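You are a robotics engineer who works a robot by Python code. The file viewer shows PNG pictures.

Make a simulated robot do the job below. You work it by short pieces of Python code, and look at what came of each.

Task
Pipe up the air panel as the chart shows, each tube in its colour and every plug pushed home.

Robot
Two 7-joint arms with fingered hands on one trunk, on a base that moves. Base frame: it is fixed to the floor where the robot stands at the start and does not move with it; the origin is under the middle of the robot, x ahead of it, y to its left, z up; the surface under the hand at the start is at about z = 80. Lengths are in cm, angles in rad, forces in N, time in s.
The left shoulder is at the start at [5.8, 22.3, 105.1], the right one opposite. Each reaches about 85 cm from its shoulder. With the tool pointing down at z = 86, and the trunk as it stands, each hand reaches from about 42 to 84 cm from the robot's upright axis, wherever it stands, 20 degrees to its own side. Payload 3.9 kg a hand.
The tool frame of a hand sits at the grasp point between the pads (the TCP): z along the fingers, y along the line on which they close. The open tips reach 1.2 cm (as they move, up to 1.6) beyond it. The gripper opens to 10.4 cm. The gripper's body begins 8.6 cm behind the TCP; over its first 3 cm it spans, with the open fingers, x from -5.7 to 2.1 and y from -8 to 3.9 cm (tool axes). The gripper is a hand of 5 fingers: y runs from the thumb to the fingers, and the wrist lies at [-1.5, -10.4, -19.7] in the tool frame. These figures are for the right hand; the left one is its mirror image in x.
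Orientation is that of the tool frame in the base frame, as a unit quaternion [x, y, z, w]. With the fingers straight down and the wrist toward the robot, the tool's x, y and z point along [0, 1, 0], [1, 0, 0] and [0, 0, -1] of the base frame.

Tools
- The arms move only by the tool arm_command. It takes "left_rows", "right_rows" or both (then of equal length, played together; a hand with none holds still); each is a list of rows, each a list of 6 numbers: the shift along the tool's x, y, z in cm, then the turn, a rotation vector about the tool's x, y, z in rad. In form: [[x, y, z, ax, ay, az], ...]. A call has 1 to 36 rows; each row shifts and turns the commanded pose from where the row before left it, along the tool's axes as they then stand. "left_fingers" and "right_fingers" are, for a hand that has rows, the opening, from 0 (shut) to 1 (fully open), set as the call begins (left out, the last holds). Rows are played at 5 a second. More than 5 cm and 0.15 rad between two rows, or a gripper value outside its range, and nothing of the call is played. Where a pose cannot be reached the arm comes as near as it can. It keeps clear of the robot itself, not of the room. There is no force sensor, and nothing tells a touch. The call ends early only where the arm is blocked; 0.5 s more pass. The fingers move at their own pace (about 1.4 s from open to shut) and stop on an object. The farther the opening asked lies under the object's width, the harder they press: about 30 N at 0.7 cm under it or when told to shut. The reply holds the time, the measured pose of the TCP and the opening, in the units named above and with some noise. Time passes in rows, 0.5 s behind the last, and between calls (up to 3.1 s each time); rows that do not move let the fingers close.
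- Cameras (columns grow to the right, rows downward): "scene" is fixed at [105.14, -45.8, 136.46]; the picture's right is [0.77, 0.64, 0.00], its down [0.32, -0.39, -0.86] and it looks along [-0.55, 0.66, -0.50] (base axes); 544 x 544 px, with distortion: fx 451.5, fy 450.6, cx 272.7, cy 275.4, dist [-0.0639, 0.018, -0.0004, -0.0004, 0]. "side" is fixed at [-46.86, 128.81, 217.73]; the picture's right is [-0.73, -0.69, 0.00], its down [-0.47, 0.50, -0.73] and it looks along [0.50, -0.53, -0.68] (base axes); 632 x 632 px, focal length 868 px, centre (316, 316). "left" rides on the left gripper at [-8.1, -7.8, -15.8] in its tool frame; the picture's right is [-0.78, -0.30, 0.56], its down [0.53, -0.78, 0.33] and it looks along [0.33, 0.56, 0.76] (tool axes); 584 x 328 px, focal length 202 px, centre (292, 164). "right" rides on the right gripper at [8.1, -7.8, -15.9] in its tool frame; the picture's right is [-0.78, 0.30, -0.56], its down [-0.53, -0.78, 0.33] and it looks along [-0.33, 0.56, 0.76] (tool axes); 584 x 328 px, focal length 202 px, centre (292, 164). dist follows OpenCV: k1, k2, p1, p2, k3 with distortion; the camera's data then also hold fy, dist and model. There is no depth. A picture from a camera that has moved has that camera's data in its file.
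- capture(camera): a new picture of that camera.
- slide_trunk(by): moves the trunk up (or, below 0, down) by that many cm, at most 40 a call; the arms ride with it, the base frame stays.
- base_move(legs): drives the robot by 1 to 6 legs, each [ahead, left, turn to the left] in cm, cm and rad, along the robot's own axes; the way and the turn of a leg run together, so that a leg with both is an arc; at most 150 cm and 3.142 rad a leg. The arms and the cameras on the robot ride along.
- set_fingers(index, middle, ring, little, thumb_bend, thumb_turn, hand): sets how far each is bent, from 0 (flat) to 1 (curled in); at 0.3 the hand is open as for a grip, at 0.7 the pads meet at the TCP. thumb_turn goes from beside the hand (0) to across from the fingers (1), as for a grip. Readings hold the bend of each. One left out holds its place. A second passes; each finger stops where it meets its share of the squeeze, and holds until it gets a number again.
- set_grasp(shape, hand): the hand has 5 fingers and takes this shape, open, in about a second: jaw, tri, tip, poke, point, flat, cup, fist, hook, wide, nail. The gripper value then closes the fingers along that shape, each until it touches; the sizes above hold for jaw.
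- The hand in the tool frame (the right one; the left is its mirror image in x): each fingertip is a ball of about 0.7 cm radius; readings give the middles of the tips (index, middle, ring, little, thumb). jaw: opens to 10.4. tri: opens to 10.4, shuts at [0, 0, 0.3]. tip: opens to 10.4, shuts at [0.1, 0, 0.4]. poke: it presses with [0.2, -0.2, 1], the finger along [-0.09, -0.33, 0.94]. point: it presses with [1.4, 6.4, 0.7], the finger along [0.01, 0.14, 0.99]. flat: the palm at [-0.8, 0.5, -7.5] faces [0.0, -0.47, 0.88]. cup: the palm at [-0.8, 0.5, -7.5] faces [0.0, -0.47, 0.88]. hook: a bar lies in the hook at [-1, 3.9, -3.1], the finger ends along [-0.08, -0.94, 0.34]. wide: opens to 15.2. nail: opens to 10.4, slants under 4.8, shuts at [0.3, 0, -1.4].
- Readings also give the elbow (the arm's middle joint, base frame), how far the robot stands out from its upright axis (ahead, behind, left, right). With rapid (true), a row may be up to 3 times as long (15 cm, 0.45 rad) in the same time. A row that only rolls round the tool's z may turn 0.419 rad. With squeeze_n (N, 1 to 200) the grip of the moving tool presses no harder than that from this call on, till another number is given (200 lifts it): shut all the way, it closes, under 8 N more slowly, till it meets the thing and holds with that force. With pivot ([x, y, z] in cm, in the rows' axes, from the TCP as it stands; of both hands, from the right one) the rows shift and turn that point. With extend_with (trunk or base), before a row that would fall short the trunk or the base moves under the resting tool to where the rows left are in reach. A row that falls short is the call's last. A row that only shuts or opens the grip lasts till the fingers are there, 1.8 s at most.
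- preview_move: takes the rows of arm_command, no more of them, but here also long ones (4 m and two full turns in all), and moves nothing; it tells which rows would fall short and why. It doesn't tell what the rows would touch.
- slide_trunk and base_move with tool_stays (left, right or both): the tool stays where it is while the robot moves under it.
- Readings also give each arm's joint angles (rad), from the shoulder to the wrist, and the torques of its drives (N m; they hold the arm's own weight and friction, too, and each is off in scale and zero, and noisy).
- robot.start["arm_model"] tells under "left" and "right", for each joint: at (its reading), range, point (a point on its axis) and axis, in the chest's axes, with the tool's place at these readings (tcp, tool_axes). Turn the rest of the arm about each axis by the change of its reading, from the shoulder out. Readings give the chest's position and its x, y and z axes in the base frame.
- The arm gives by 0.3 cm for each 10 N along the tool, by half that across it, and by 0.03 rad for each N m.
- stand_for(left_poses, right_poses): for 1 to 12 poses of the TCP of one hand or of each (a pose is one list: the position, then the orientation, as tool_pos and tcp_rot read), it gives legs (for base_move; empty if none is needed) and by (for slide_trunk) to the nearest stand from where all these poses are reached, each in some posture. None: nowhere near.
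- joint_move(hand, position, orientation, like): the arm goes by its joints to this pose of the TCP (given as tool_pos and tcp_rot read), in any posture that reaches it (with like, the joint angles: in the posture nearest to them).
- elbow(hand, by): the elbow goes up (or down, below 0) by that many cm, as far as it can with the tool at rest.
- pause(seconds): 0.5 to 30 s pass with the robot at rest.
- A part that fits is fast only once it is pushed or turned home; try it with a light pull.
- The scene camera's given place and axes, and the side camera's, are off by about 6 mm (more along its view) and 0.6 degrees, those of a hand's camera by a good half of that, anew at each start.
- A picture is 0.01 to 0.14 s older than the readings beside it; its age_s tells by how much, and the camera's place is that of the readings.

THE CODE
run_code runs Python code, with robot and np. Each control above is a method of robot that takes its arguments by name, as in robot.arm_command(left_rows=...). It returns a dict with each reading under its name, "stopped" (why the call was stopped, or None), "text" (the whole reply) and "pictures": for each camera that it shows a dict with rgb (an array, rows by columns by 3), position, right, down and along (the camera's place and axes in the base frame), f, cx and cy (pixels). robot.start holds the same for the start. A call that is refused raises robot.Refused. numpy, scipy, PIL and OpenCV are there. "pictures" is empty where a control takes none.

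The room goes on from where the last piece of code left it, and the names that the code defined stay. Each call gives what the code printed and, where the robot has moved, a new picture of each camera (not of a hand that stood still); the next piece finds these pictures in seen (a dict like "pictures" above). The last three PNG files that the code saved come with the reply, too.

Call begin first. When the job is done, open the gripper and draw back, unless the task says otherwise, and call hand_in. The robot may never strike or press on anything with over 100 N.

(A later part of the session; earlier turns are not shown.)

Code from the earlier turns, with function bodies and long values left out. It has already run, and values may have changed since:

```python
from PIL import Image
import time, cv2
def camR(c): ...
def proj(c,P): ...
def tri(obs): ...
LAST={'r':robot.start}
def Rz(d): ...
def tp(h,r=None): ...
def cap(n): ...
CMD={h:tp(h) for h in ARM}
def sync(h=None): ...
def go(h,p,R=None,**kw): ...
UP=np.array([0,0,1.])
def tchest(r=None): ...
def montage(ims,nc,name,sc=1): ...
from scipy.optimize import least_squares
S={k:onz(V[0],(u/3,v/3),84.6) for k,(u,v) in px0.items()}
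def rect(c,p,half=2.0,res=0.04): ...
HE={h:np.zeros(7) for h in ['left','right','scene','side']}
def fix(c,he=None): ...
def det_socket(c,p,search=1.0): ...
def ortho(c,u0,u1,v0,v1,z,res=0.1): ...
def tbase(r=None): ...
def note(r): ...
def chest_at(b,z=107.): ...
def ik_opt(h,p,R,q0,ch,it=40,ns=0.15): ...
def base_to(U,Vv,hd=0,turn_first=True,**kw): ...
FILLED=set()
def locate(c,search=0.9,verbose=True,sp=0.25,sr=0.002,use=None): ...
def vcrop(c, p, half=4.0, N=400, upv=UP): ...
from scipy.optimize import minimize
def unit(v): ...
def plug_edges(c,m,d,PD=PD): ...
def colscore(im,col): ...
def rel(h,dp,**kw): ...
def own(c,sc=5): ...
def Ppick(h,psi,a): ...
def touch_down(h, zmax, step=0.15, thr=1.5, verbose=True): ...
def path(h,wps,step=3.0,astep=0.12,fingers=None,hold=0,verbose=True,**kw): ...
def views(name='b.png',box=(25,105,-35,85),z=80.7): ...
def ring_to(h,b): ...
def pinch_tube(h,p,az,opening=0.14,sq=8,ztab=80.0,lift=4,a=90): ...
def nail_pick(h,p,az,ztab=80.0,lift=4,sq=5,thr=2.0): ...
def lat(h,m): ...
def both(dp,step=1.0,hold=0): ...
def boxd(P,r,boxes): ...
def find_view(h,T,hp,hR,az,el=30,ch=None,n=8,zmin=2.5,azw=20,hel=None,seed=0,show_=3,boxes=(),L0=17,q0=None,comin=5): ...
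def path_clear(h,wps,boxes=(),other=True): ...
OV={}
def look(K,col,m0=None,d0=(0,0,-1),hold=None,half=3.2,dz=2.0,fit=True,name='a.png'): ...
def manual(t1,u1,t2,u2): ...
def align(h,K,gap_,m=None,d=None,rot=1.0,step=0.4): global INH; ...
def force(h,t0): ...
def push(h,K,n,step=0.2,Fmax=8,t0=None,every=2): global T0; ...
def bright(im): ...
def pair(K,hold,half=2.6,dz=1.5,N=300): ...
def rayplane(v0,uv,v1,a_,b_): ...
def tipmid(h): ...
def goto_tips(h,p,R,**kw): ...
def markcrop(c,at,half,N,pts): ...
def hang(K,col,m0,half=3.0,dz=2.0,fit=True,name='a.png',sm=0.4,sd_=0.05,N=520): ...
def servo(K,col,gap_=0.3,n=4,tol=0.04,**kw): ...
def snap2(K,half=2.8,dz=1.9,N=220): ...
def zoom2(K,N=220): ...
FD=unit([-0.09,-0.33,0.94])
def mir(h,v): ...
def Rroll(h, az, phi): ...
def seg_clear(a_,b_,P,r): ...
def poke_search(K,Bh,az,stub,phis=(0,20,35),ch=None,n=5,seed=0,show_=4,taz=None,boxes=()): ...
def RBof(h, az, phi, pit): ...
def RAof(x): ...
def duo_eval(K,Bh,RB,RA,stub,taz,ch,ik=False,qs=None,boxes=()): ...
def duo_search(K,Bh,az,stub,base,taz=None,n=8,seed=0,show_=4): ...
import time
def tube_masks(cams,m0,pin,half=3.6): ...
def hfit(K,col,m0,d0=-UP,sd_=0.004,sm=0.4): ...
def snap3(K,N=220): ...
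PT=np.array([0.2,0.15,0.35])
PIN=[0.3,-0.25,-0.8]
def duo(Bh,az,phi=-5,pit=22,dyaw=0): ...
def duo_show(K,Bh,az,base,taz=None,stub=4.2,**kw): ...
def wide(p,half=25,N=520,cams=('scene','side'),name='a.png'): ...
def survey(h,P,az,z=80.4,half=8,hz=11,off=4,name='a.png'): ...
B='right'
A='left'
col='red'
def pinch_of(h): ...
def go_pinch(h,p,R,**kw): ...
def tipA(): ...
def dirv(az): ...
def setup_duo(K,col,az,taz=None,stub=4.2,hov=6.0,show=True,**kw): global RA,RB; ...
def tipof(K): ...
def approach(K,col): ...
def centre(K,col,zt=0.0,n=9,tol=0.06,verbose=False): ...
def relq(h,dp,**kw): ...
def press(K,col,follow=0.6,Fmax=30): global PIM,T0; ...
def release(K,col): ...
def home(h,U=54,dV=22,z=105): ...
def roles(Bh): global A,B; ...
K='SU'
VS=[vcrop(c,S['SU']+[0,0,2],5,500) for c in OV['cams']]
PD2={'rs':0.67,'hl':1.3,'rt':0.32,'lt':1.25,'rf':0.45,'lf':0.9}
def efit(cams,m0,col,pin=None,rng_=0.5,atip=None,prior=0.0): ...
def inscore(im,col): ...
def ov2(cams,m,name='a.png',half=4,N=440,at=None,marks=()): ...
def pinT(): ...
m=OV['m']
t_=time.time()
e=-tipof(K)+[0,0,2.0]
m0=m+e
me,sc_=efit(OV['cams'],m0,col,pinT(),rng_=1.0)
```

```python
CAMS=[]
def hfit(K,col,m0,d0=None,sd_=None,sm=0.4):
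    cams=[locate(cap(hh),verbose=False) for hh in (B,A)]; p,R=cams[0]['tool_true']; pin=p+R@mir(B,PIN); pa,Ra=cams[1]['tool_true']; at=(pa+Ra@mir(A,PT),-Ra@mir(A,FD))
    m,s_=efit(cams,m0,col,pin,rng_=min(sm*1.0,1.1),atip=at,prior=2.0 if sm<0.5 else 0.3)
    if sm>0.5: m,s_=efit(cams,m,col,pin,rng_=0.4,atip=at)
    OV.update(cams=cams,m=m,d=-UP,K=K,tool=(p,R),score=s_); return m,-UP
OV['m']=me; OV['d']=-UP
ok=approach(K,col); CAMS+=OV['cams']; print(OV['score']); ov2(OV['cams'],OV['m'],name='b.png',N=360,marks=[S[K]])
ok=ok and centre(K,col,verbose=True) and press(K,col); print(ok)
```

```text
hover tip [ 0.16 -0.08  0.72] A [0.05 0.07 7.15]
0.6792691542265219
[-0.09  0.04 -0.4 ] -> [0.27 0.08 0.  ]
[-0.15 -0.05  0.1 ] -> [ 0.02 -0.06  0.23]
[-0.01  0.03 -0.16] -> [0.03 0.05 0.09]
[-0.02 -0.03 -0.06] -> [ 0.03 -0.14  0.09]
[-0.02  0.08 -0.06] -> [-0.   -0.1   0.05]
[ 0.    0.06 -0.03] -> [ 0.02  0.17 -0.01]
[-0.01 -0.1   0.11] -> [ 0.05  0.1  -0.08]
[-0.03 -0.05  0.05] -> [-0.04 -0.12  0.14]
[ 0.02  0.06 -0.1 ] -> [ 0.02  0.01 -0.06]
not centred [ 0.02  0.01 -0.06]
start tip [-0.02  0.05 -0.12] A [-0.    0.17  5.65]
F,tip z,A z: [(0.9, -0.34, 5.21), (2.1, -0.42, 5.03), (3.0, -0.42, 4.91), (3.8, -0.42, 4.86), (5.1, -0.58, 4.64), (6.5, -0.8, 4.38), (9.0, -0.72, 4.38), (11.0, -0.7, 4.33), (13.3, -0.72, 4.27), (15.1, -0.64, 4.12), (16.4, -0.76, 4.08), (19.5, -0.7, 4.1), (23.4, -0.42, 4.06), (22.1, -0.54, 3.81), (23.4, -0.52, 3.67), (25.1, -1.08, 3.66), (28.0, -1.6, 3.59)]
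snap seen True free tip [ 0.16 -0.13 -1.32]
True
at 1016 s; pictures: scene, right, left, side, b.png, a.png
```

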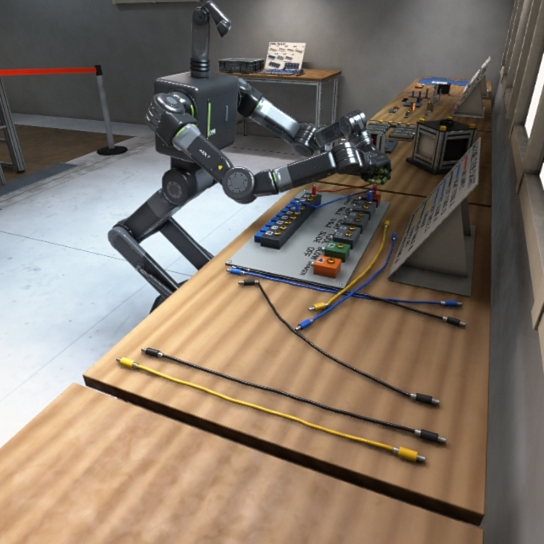

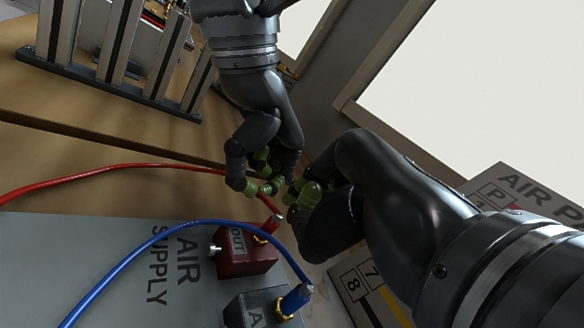

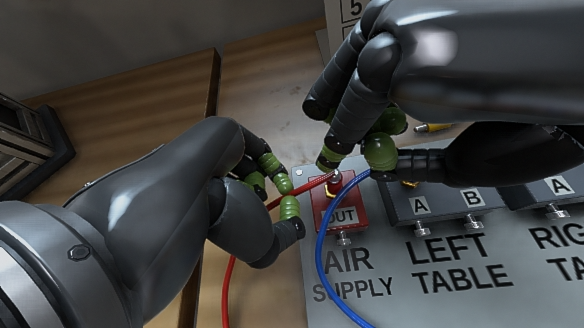

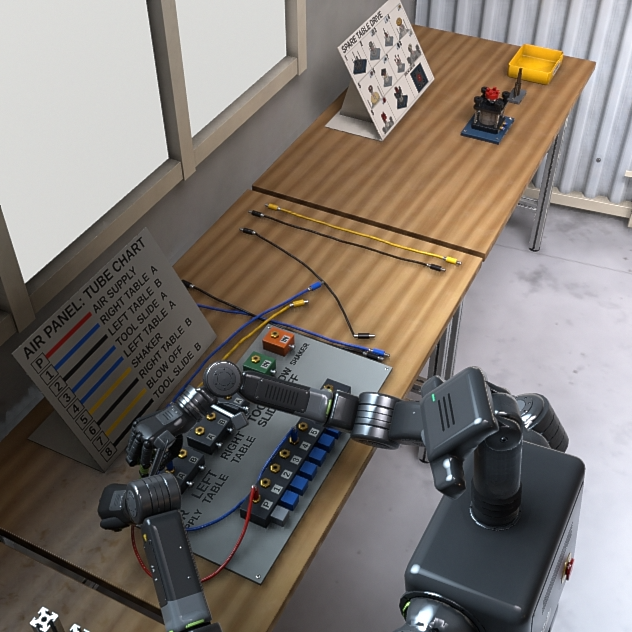

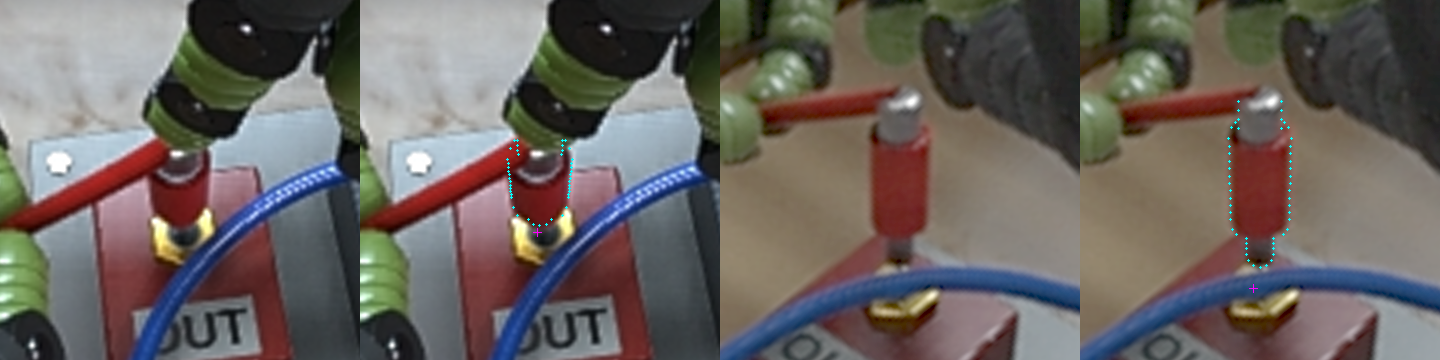

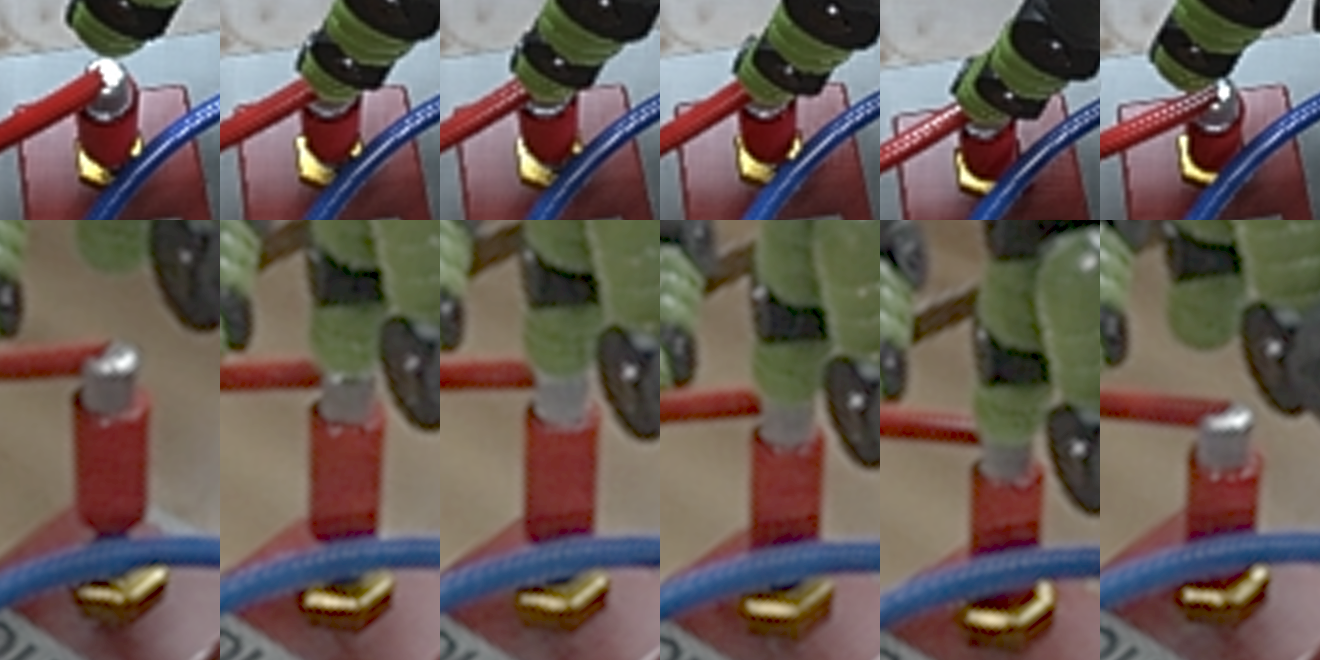

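```python
release(K,col); print(tipof(K))
home('left',U=56,z=104); home('right',U=56,z=104); roles('right')
base_to(-9,44); CAMS=[]
for hh,p,az in [('left',[56,72,98],-90),('left',[50,64,98],-90),('left',[56,58,98],-90),('left',[47,52,98],-90)]:
    if hh=='left': go('right',[47,15,102],Ppick('right',90,90),verbose=False)
    go(hh,p,Ppick(hh,az,90),verbose=False,hold=1); CAMS.append(locate(cap(hh)))
home('left',U=56,dV=28,z=104)
for hh,p,az in [('right',[47,15,97],90),('right',[57,12,97],90),('right',[57,26,97],90),('right',[47,30,97],90),('right',[56,40,98],90)]:
    go(hh,p,Ppick(hh,az,90),verbose=False,hold=1); CAMS.append(locate(cap(hh)))
home('right',U=56,z=104)
Image.fromarray(np.vstack([bright(ortho(c,36,68,12,72,84.1,res=0.06)) for c in (CAMS[1],CAMS[6])])).save('a.png')
```

```text
tug: tip [ 0.3  -0.11 -1.44] before -1.32
[ 0.3  -0.11 -1.44]
base [-9.45 44.25] -1.1
left locate n 3 rms 0.05 true-read at tcp [-0.22 -0.04  0.24] rot [ 0.04  0.02 -0.11]
left locate n 8 rms 0.07 true-read at tcp [ 0.03  0.1  -0.01] rot [0.04 0.06 0.02]
left locate n 9 rms 0.06 true-read at tcp [ 0.08 -0.06  0.03] rot [ 0.02 -0.01 -0.1 ]
left locate n 12 rms 0.05 true-read at tcp [-0.02  0.12  0.  ] rot [-0.05 -0.07 -0.08]
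right locate n 9 rms 0.04 true-read at tcp [ 0.08 -0.03 -0.06] rot [-0.03 -0.13  0.08]
right locate n 5 rms 0.06 true-read at tcp [-0.06 -0.04 -0.01] rot [-0.01  0.01  0.01]
right locate n 10 rms 0.09 true-read at tcp [-0.11  0.1  -0.04] rot [-0.02 -0.03  0.03]
right locate n 13 rms 0.06 true-read at tcp [ 0.01  0.14 -0.15] rot [ 0.05 -0.05  0.1 ]
right locate n 10 rms 0.05 true-read at tcp [-0.06  0.09 -0.  ] rot [-0.02 -0.03  0.05]
at 1058 s; pictures: scene, right, left, side, a.png
```

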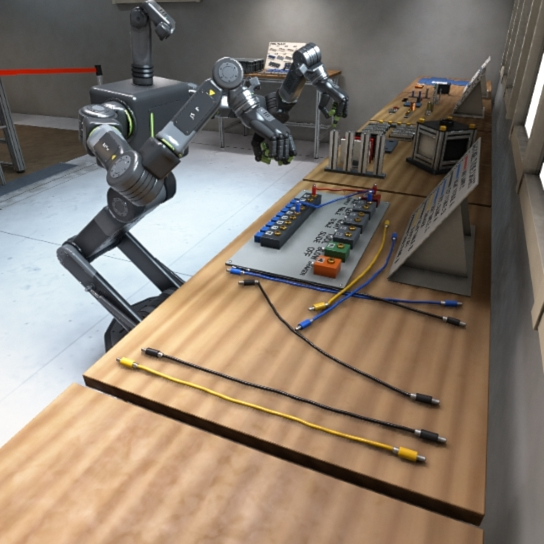

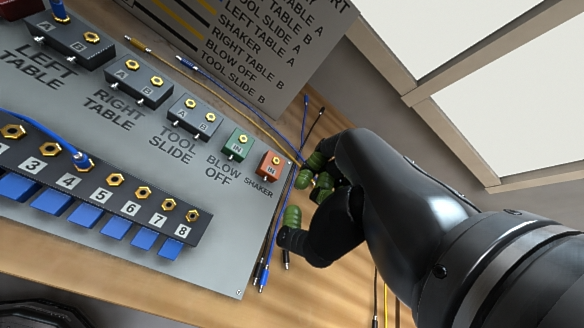

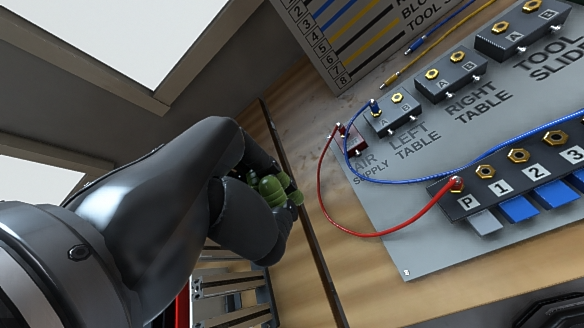

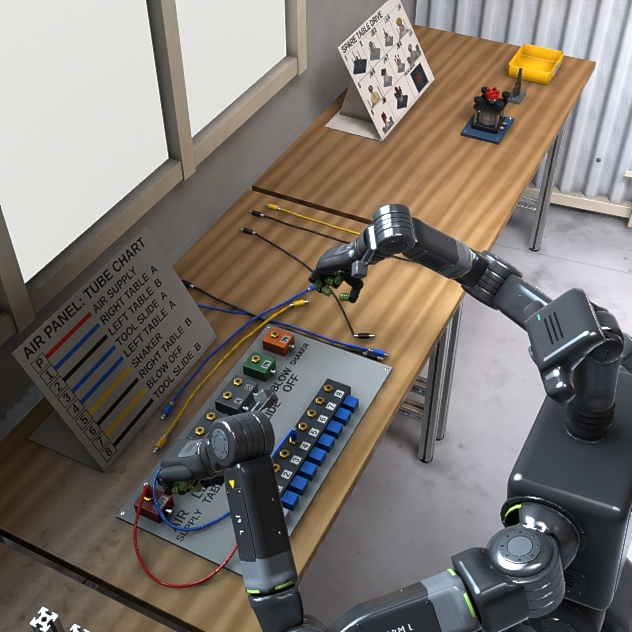

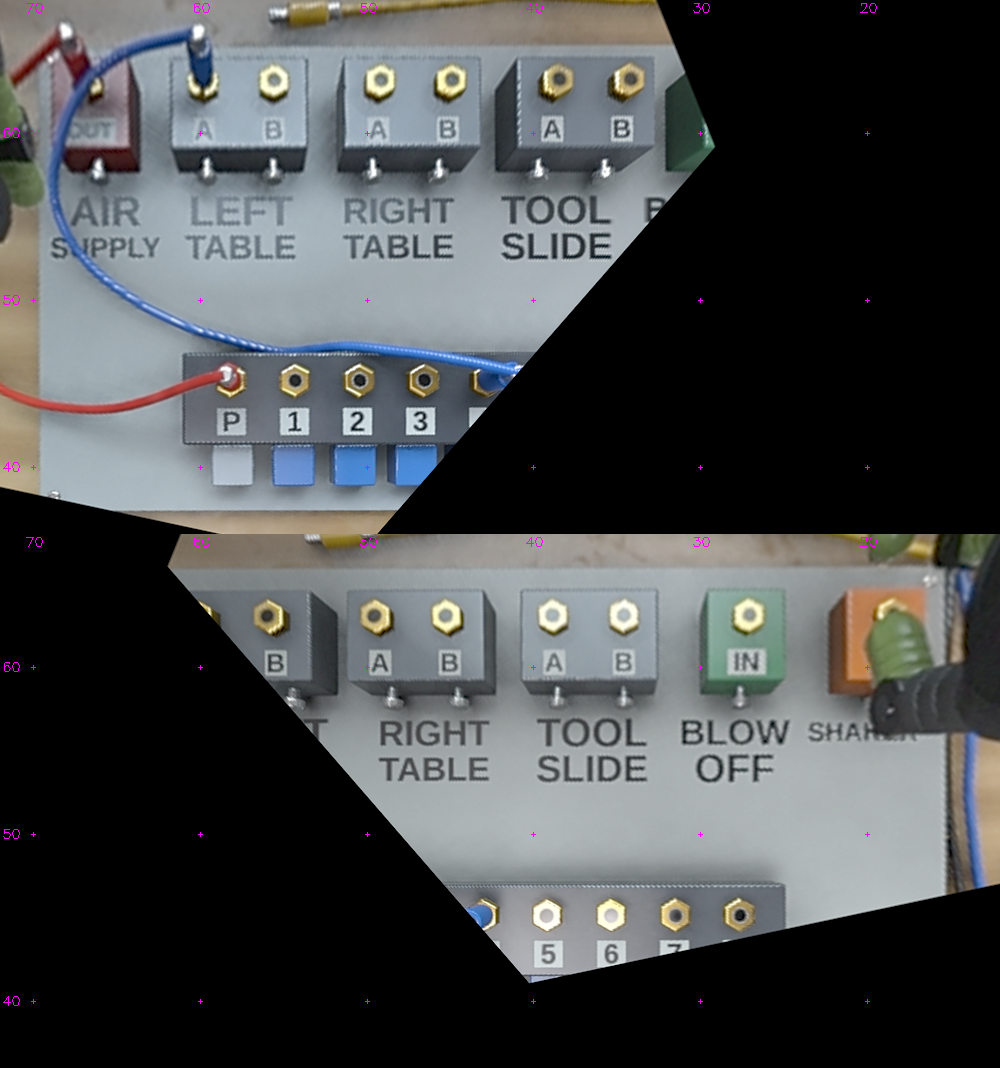

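```python
def rectg(c,p,half,res=0.05):
    im,g=rect(c,p,half=half,res=res); return im.mean(-1),im
def inview(c,p,h=1.5):
    if ((p-c['position'])@camR(c))[2]<5: return False
    uv=proj(c,p+np.array([[h,h,0],[-h,h,0],[h,-h,0],[-h,-h,0]])); return uv.min()>1 and uv[:,0].max()<583 and uv[:,1].max()<327
def match(c,L,search):
    p=L['p']
    if not inview(c,p,L['h']): return None
    v=unit(c['position']-p)
    if v[2]<0.3: return None
    g,_=rectg(c,p,L['h']+search); C=cv2.matchTemplate(g,L['T'],cv2.TM_CCOEFF_NORMED); i,j=np.unravel_index(C.argmax(),C.shape)
    if C[i,j]<0.72 or i in (0,C.shape[0]-1) or j in (0,C.shape[1]-1): return None
    di=0.5*(C[i-1,j]-C[i+1,j])/(C[i-1,j]-2*C[i,j]+C[i+1,j]); dj=0.5*(C[i,j-1]-C[i,j+1])/(C[i,j-1]-2*C[i,j]+C[i,j+1])
    off=np.array([i+di-(C.shape[0]-1)/2,j+dj-(C.shape[1]-1)/2,0])*0.05
    return proj(c,p+off)[0],C[i,j],off
cand={'l'+k:(np.array([S[k][0]-(2.45 if S[k][0]<50 else 2.62),S[k][1],84.1]),1.1) for k in S}
for V0,dv in [(66.7,1.6),(57.7,1.8),(47.2,1.8),(36.7,1.8),(27.2,1.8),(18.7,1.8)]:
    for U0 in (57.0,54.5):
        if V0<20 and U0<56: continue
        for s_ in (1,-1): cand['t%d_%d'%(U0,V0+s_*dv)]=(np.array([U0,V0+s_*dv,80.5]),1.3)
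LM={}; good=CAMS[1:]
for k,(p,h_) in cand.items():
    best_=None
    for it in range(2):
        opts=[]
        for c in good:
            if not inview(c,p,h_+0.2): continue
            g,rgb=rectg(c,p,h_); sat=(rgb.max(-1)-rgb.min(-1))/(rgb.max(-1)+10)
            if k not in ('lSU','lBL','lSH') and (sat>0.3).mean()>0.02: continue
            L=dict(p=p,h=h_,T=g); ms=[(c2,match(c2,L,0.5)) for c2 in good]; ms=[(c2,m_) for c2,m_ in ms if m_]
            px=np.sqrt(abs(np.linalg.det(proj(c,p+np.eye(3)[:2])-proj(c,p)))); opts.append((sum(m_[1]**4 for _,m_ in ms)+px/6,L,ms,c))
        if not opts: break
        _,L,ms,c=max(opts,key=lambda t:t[0])
        if len(ms)<2: break
        q,e=tri([(c2,m_[0]) for c2,m_ in ms]); best_=(L,len(ms),q-p,np.abs(e).max()); break
    if best_: LM[k]=best_[0]; print(k,best_[1],best_[2],round(best_[3],1),end=' | ')
```

```text
lLA 4 [ 0.06  0.06 -0.19] 0.2 | lLB 5 [ 0.07  0.04 -0.2 ] 0.1 | lRA 6 [ 0.05  0.   -0.18] 0.1 | lRB 7 [ 0.06 -0.03 -0.17] 0.1 | lTA 8 [ 0.07  0.1  -0.16] 0.1 | lTB 8 [ 0.06  0.08 -0.16] 0.1 | lBL 5 [ 0.05  0.04 -0.16] 0.1 | l1 3 [-0.03  0.03 -0.17] 0.0 | l2 4 [ 0.02  0.07 -0.17] 0.0 | l3 4 [-0.03 -0.02 -0.15] 0.0 | l4 2 [ 0.02  0.02 -0.16] 0.0 | l5 3 [ 0.02  0.   -0.15] 0.0 | l6 3 [ 0.02  0.07 -0.16] 0.0 | l7 3 [ 0.02 -0.07 -0.15] 0.0 | l8 2 [ 0.02  0.02 -0.14] 0.0 | lP 2 [ 0.    0.01 -0.17] 0.0 | lSU 2 [ 0.04  0.07 -0.14] 0.2 | lSH 2 [ 0.11 -0.01 -0.28] 0.0 | t57_65 4 [-0.11 -0.21  0.39] 0.1 | t54_65 3 [-0.09 -0.23  0.45] 0.1 | t57_59 4 [-0.12 -0.14  0.41] 0.1 | t57_55 5 [-0.11 -0.09  0.39] 0.1 | t54_59 4 [-0.08 -0.14  0.4 ] 0.1 | t54_55 5 [-0.08 -0.09  0.39] 0.1 | t57_49 7 [-0.1  -0.18  0.4 ] 0.1 | t57_45 7 [-0.1  -0.13  0.4 ] 0.1 | t54_49 6 [-0.07 -0.18  0.4 ] 0.1 | t54_45 7 [-0.07 -0.13  0.41] 0.1 | t57_38 8 [-0.1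  -0.23  0.41] 0.1 | t57_34 8 [-0.1  -0.18  0.41] 0.1 | t54_38 7 [-0.07 -0.05  0.41] 0.1 | t54_34 8 [-0.07 -0.18  0.41] 0.1 | t57_29 5 [-0.1  -0.1   0.41] 0.1 | t57_25 5 [-0.1  -0.06  0.41] 0.1 | t54_29 6 [-0.07 -0.11  0.41] 0.0 | t54_25 6 [-0.07 -0.06  0.4 ] 0.1 | t57_20 5 [-0.23  0.29  0.41] 0.1 | t57_16 3 [-0.22  0.07  0.4 ] 0.1 |
at 1058 s; pictures: none, as the robot has not moved
```

```python
LM={}
for k,(p,h_) in cand.items():
    p=np.array([p[0],p[1],83.94 if k[0]=='l' else 80.9]); opts=[]
    for c in good:
        if not inview(c,p,h_+0.2): continue
        g,rgb=rectg(c,p,h_); sat=(rgb.max(-1)-rgb.min(-1))/(rgb.max(-1)+10)
        if k not in ('lSU','lBL','lSH') and (sat>0.3).mean()>0.02: continue
        L=dict(p=p,h=h_,T=g); ms=[(c2,match(c2,L,0.5)) for c2 in good]; ms=[(c2,m_) for c2,m_ in ms if m_]
        px=np.sqrt(abs(np.linalg.det(proj(c,p+np.eye(3)[:2])-proj(c,p)))); opts.append((sum(m_[1]**4 for _,m_ in ms)+px/6,L,ms,c))
    if opts:
        _,L,ms,c=max(opts,key=lambda t:t[0])
        if len(ms)>=2: LM[k]=L
print(len(LM))
locate_old=locate
def locate(c,search=0.7,verbose=True,sp=0.25,sr=0.002,use=None,sock=True):
    cf=fix(c); d=np.zeros(6); n=0; rms=0
    for se in [search,0.3]:
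        cc=fix(c,HE[c['name']]+np.r_[d,0]); ob=[(S[k],det_socket(cc,S[k],se)) for k in S if k not in FILLED and sock]+[(L['p'],match(cc,L,se)) for L in LM.values()]
        ob=[(p,o[0]) for p,o in ob if o]; n=len(ob)
        if n==0: break
        PP=np.array([o[0] for o in ob]); uv=np.array([o[1] for o in ob])
        so=least_squares(lambda x:np.r_[((proj(fix(c,HE[c['name']]+np.r_[x,0]),PP)-uv)/0.12).ravel(),x/np.r_[[sp]*3,[sr]*3]],d,loss='soft_l1',x_scale='jac'); d=so.x
        rms=np.sqrt(np.mean(so.fun[:-6]**2))*0.12
    cc=fix(c,HE[c['name']]+np.r_[d,0]); cc['n']=n
    if 'tool' in c:
        Rc=camR(cc)@camR(cf).T; p,R=c['tool']; cc['tool_true']=(cc['position']+Rc@(p-cf['position']),Rc@R); cc['off']=cc['tool_true'][0]-p
        if verbose: print(c['name'],'locate n',n,'rms',round(rms,2),'true-read at tcp',cc['off'])
    return cc
t_=time.time()
for hh in ('left','right'):
    c=cap(hh); locate_old(c); locate(c,sock=False); locate(c)
print(time.time()-t_)
views()
```

```text
38
left locate n 7 rms 0.06 true-read at tcp [-0.05  0.04  0.11] rot [-0.02  0.02 -0.07]
left locate n 23 rms 0.04 true-read at tcp [-0.08 -0.01  0.17]
left locate n 30 rms 0.06 true-read at tcp [-0.08 -0.01  0.16]
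right locate n 13 rms 0.06 true-read at tcp [-0.09  0.01  0.04] rot [ 0.01 -0.11  0.02]
right locate n 31 rms 0.05 true-read at tcp [-0.06  0.    0.05]
right locate n 43 rms 0.05 true-read at tcp [-0.08  0.01  0.04]
2.661241292953491
at 1058 s; pictures: b.png
```

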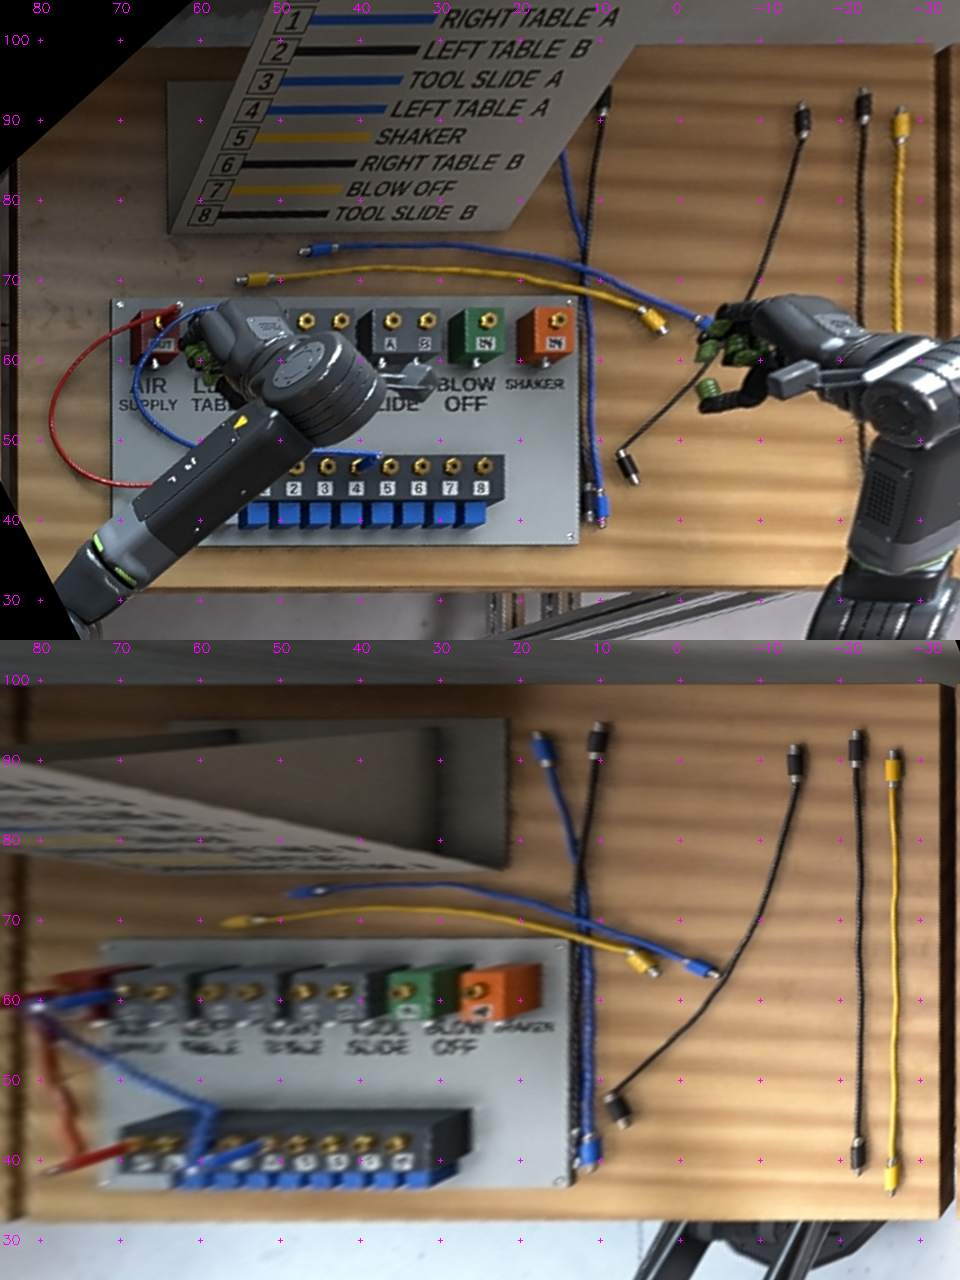

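```python
def a_search(K,Bh,az,stub,base,phi=0,pit=0,n=8,seed=0,show_=3,taz=None):
    ch=chest_at(base,109.4); rng=np.random.default_rng(seed); taz=az if taz is None else taz; out=[]; RB=RBof(Bh,az,phi,pit); s=1 if Bh=='left' else -1
    mk=lambda x:Rz(az+70*s)@RAof(np.array(x)*[s,1,s])
    for i in range(n):
        so=minimize(lambda x:duo_eval(K,Bh,RB,mk(x),stub,taz,ch)['J'],np.r_[rng.normal(0.3,0.15),rng.normal(0,0.2),rng.uniform(0,1.8)],method='BFGS',options=dict(maxiter=60,eps=1e-4)); x=so.x
        o=duo_eval(K,Bh,RB,mk(x),stub,taz,ch,ik=True); out.append((so.fun+10*max(0,0.3-o['mA'])+10*max(0,0.3-o['mB']),x,o))
    out.sort(key=lambda t:t[0]); last=None;k=0
    for t in out:
        if last is not None and np.abs(t[1]-last).max()<0.1: continue
        last=t[1];k+=1; print(round(float(t[0]),2),np.degrees(t[1]).round(),{k_:round(float(v),1) for k_,v in t[2].items() if np.ndim(v)==0})
        if k>=show_: break
for stub,pit in [(4.3,0),(5.5,0),(5.5,8),(4.3,8)]:
    print(stub,pit); a_search('RB','left',-85,stub,[-2,44,0],pit=pit)
```

```text
4.3 0
9.13 [ 22. -23.   7.] {'mA': 0.6, 'mB': 0.7, 'ez': 102.4, 'tilt': 28.5, 'co': 1.9, 'cw': 2.3, 'vb': -0.7, 'va': 2.0, 'daz': 50.9, 'elA': 31.9, 'elB': 64.3, 'J': 9.1}
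9.34 [ 30. -15.  11.] {'mA': 0.8, 'mB': 0.7, 'ez': 102.6, 'tilt': 29.0, 'co': 2.4, 'cw': 3.4, 'vb': -0.5, 'va': 2.6, 'daz': 41.6, 'elA': 37.3, 'elB': 64.3, 'J': 9.3}
12.44 [21. 13. 80.] {'mA': 0.6, 'mB': 0.7, 'ez': 98.1, 'tilt': 21.5, 'co': 2.3, 'cw': 3.5, 'vb': 1.6, 'va': 5.0, 'daz': 20.9, 'elA': 37.2, 'elB': 64.3, 'J': 12.4}
5.5 0
8.14 [ 16. -27.  -2.] {'mA': 0.4, 'mB': 0.8, 'ez': 102.0, 'tilt': 29.1, 'co': 1.9, 'cw': 2.3, 'vb': -0.4, 'va': 2.1, 'daz': 52.4, 'elA': 29.8, 'elB': 65.4, 'J': 8.1}
8.71 [15.  3. 87.] {'mA': 0.6, 'mB': 0.8, 'ez': 99.7, 'tilt': 14.1, 'co': 2.5, 'cw': 3.5, 'vb': 1.9, 'va': 5.9, 'daz': 27.2, 'elA': 36.3, 'elB': 65.4, 'J': 8.7}
9.43 [ 25. -17.   8.] {'mA': 0.7, 'mB': 0.8, 'ez': 102.9, 'tilt': 26.8, 'co': 2.4, 'cw': 3.3, 'vb': -0.5, 'va': 3.2, 'daz': 38.3, 'elA': 36.3, 'elB': 65.4, 'J': 9.4}
5.5 8
4.35 [13.  1. 86.] {'mA': 0.7, 'mB': 0.8, 'ez': 100.4, 'tilt': 12.7, 'co': 3.2, 'cw': 3.5, 'vb': 1.8, 'va': 6.0, 'daz': 40.3, 'elA': 37.1, 'elB': 67.2, 'J': 4.3}
10.74 [ 20. -34. -16.] {'mA': 0.3, 'mB': 0.8, 'ez': 100.1, 'tilt': 35.9, 'co': 2.2, 'cw': 2.7, 'vb': -0.2, 'va': 1.5, 'daz': 44.2, 'elA': 31.0, 'elB': 67.2, 'J': 10.3}
4.3 8
6.76 [15.  5. 85.] {'mA': 0.6, 'mB': 0.8, 'ez': 99.5, 'tilt': 14.7, 'co': 2.4, 'cw': 3.5, 'vb': 2.0, 'va': 5.0, 'daz': 32.7, 'elA': 36.7, 'elB': 67.0, 'J': 6.8}
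10.85 [ 13. -26.   9.] {'mA': 0.6, 'mB': 0.8, 'ez': 102.6, 'tilt': 27.6, 'co': 1.7, 'cw': 2.3, 'vb': -0.6, 'va': 2.0, 'daz': 40.4, 'elA': 26.6, 'elB': 67.0, 'J': 10.9}
12.13 [ 17. -10.  23.] {'mA': 0.8, 'mB': 0.8, 'ez': 104.7, 'tilt': 16.9, 'co': 2.4, 'cw': 3.5, 'vb': -0.7, 'va': 2.8, 'daz': 25.3, 'elA': 38.2, 'elB': 67.0, 'J': 12.1}
at 1058 s; pictures: none, as the robot has not moved
```

```python
base_to(-8,24)
c=survey('right',[51,5],138,z=80.5,half=9)
```

```text
base [-7.69 24.37] -0.2
right locate n 19 rms 0.05 true-read at tcp [-0.1   0.01  0.02]
at 1062 s; pictures: scene, right, left, side, a.png
```

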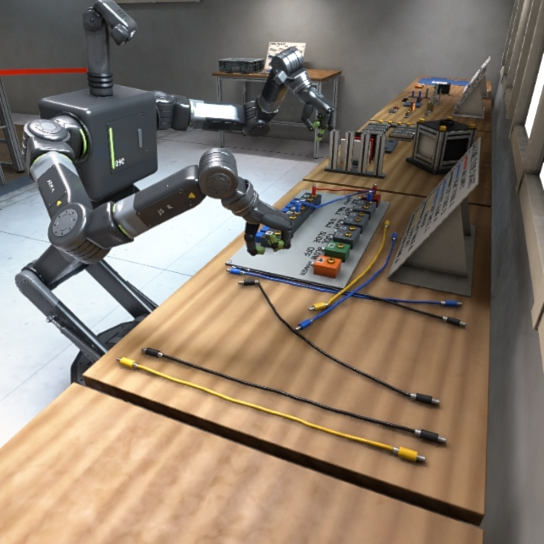

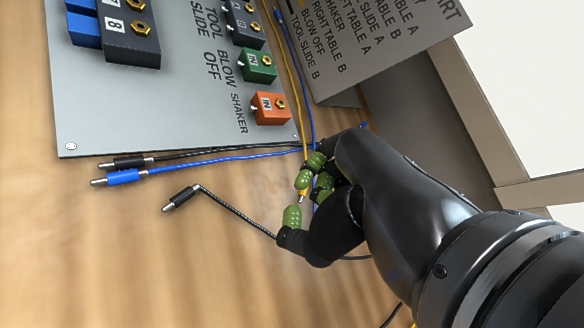

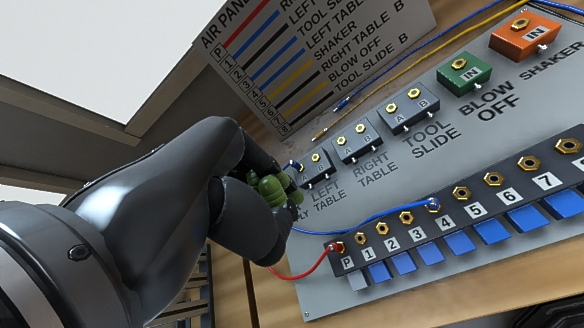

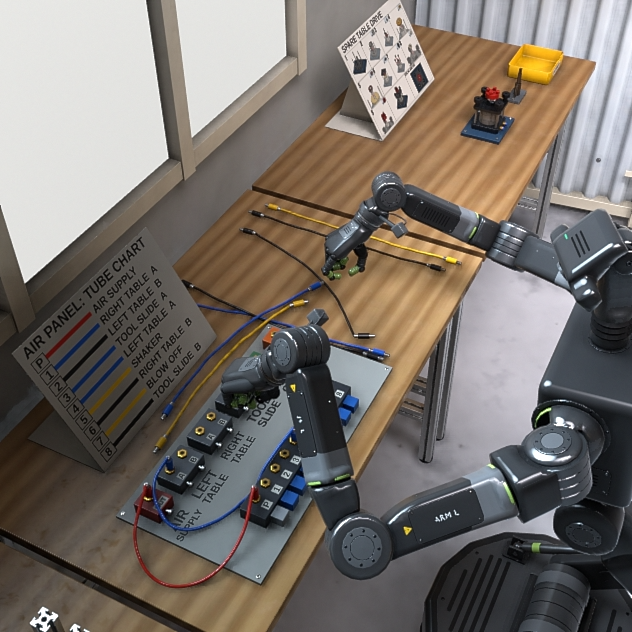

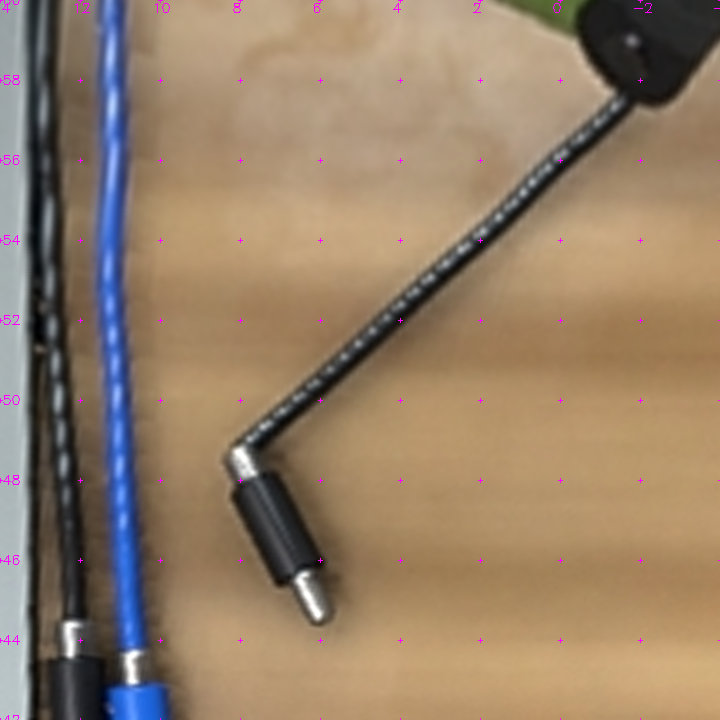

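```python
def pick(h,p,az,ztab=80.0,lift=6,sq=6,thr=2.0,name='a.png'):
    Rb=Ppick(h,az,90); G=mir(h,[0.27,-0.05,-1.42]); tgt=np.array([p[0],p[1],ztab+0.65])-Rb@G
    if not go(h,tgt+[0,0,3.5],Rb,verbose=False): return False
    e=tgt+[0,0,3.5]-tp(h)[0]; go(h,CMD[h][0]+0.6*e+[0,0,-2.7],Rb,verbose=False)
    ok=touch_down(h,1.5,step=0.12,thr=thr,verbose=False); print('touch',ok,tp(h)[0]-tgt); seq=[fix(cap(h))]
    if (tp(h)[0]-tgt)[2]>0.55: print('touched early; not closing'); rel(h,[0,0,3],verbose=False); montage([own(c,4) for c in seq],1,name); return False
    note(robot.arm_command(**{h+'_rows':[[0.]*6],h+'_fingers':0.0},squeeze_n=sq)); note(robot.pause(seconds=0.6)); seq.append(fix(cap(h)))
    rel(h,[0,0,lift],step=0.8,verbose=False); seq.append(fix(cap(h)))
    montage([own(c,3) for c in seq],3,name); return True
def trunk(by,**kw):
    note(robot.slide_trunk(by=by,**kw)); sync(); print('chest z',round(tchest()[0][2],1))
K='LB'; col='black'
if pick(B,[51.8,4.6],132):
    go_pinch(B,[56,1,100],Ppick(B,140,90),step=1.5,verbose=False)
    go_pinch(B,[63,-3,112],RBof(B,140,8,0),step=1.5)
    trunk(16); note(robot.pause(seconds=2)); print(pinch_of(B))
```

```text
touch True [0.08 0.12 0.12]
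NOTE: right hand out of reach, approached as far as the arm can row 9 (row 9: joint 4 at its end (1 is at the shoulder); short by 1.1 cm and 0.017 rad)
fell short at [ 62.24  -2.11 109.2 ]
NOTE: right hand out of reach, approached as far as the arm can row 1
chest z 110.1
[ 61.65  -2.16 110.76]
at 1083 s; pictures: scene, right, left, side, a.png
```

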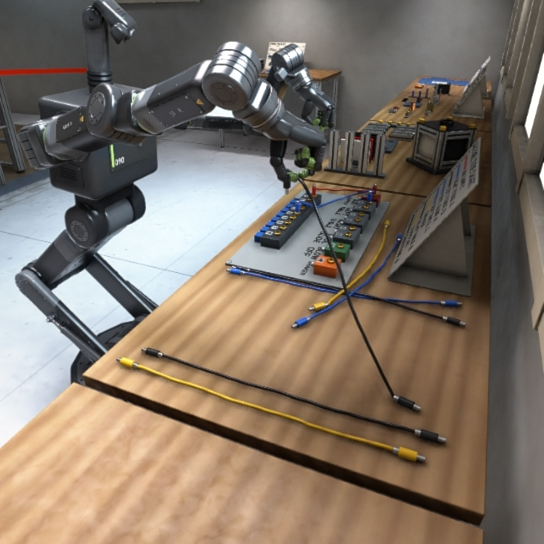

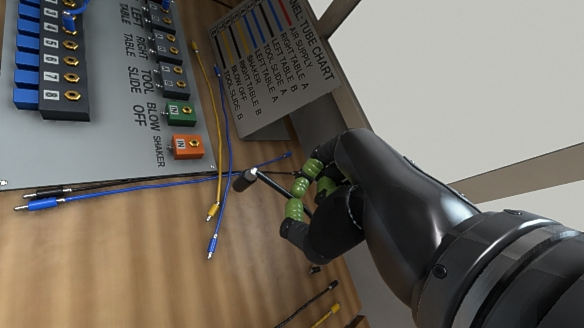

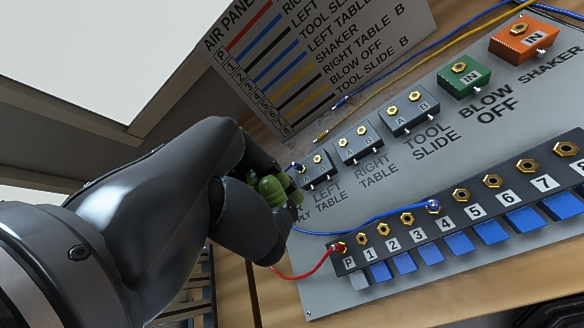

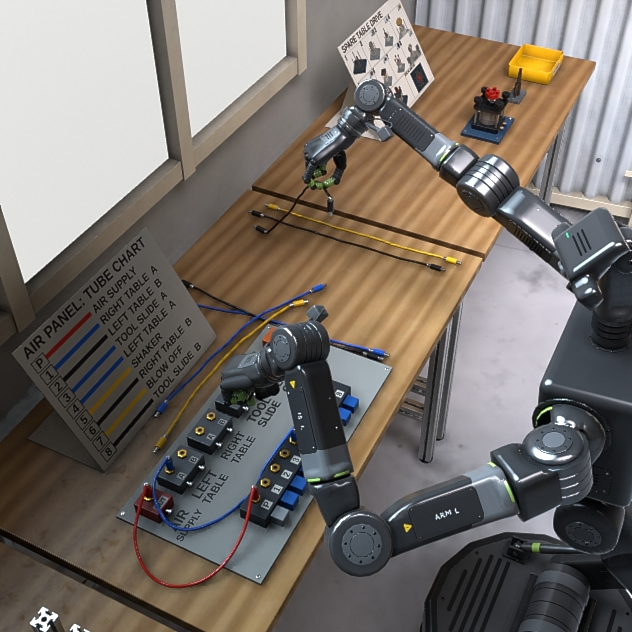

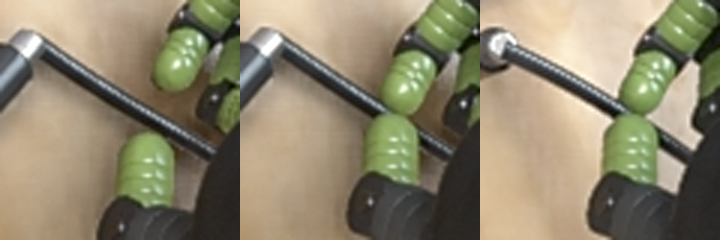

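```python
go_pinch(B,[60,-2,109],RBof(B,120,10,0),step=1.0)
base_to(-1,16,tool_stays='right')
go_pinch(B,[61,-4,112],RBof(B,110,12,0),step=1.0)
for z in (117,125): print(ik_opt(B,CMD[B][0]+[0,0,z-109.4],CMD[B][1],LAST['r'][B+'_joint angles'],chest_at(tbase(),z))[:2])
trunk(16); note(robot.pause(seconds=2)); print(pinch_of(B))
```

```text
right at [ 60.42  -2.05 108.24] err [-0.07  0.02 -0.02] [ 0.13 -0.22  0.22] w 0.02 q [ 1.5   0.48 -0.45  1.06  1.01 -1.51 -0.28]
base [-1.24 16.23] 0.1
right at [ 61.61  -4.45 111.21] err [ 0.12 -0.31 -0.06] [-0.02  0.36 -0.02] w 0.02 q [ 1.45  0.49 -0.49  1.47  0.89 -1.64  0.18]
(array([ 1.84,  0.7 , -1.36,  1.32,  1.42, -1.16,  0.31]), np.float64(0.8467730971852729))
(array([ 1.82,  0.69, -1.36,  1.29,  1.42, -1.16,  0.3 ]), np.float64(0.8512456903469088))
chest z 126.6
[ 61.07  -4.13 127.87]
at 1097 s; pictures: scene, right, left, side
```

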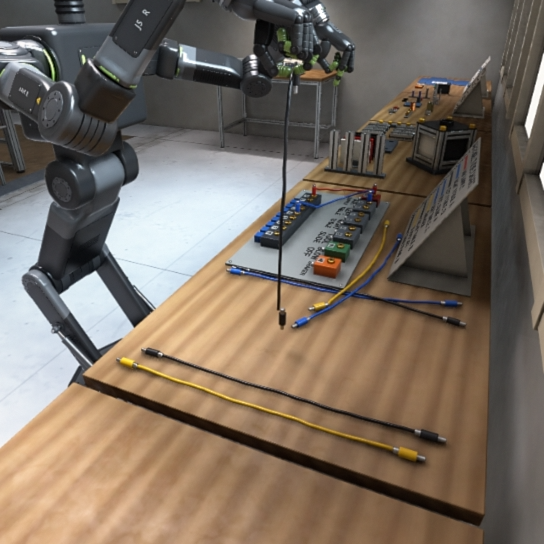

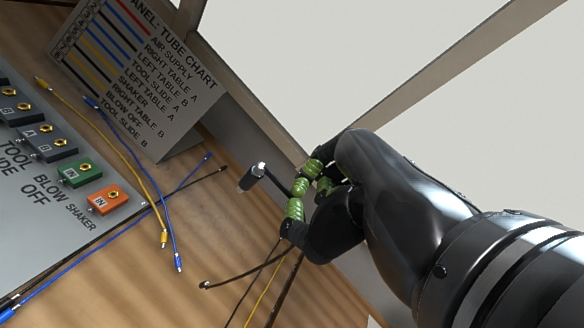

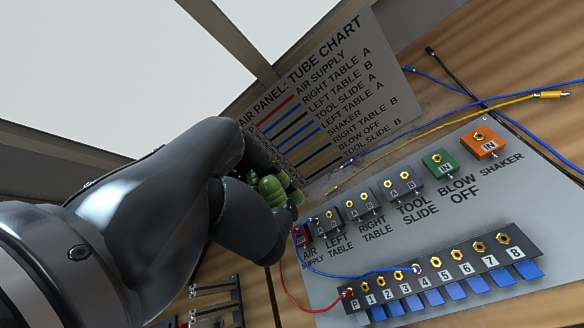

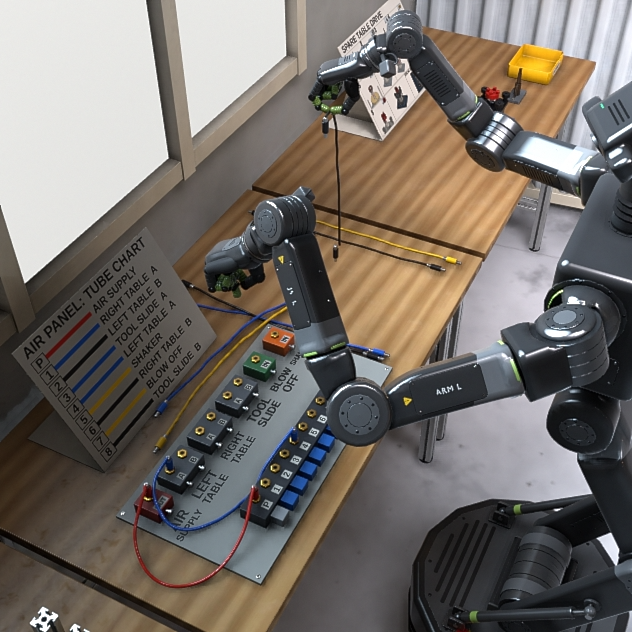

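```python
tl,e=tri([(fix(cap('scene')),(283,329)),(fix(cap('side')),(336,261))]); print(tl,e,tl-pinch_of(B))
RBv=Ppick(B,80,90)
go_pinch(B,[53,-2,128],RBof(B,85,12,0),step=1.0,verbose=False)
base_to(-2,40); print(pinch_of(B))
go_pinch(B,[51.5,17,128],RBof(B,80,12,0),step=1.0,hold=10,verbose=False)
trunk(-8); go_pinch(B,[53,26,117],RBof(B,78,8,0),step=1.0,verbose=False)
trunk(-8.5); print(pinch_of(B))
path(B,[(np.array(p)-R@mir(B,PIN),R) for p,R in [([55.5,35,109],RBof(B,78,4,0)),([59,45,102],RBof(B,78,0,0))]],step=1.0)
Image.fromarray(ortho(fix(cap('side')),30,80,-5,70,81,res=0.1)).save('a.png')
```

```text
[ 62.27 -10.38  84.47] [array([-0.6,  0. ]), array([-0.5, -0. ])] [  1.2   -6.25 -43.4 ]
base [-1.86 39.9 ] -0.2
[ 52.36  22.02 128.19]
chest z 118.4
chest z 109.8
[ 53.2   26.04 108.48]
right at [ 59.24  44.63 101.09] err [ 0.06 -0.02 -0.11] [ 0.06 -0.1  -0.25] w 0.02 q [ 1.75  0.   -1.29  1.15  0.88 -1.68  1.24]
at 1134 s; pictures: scene, right, left, side, a.png
```

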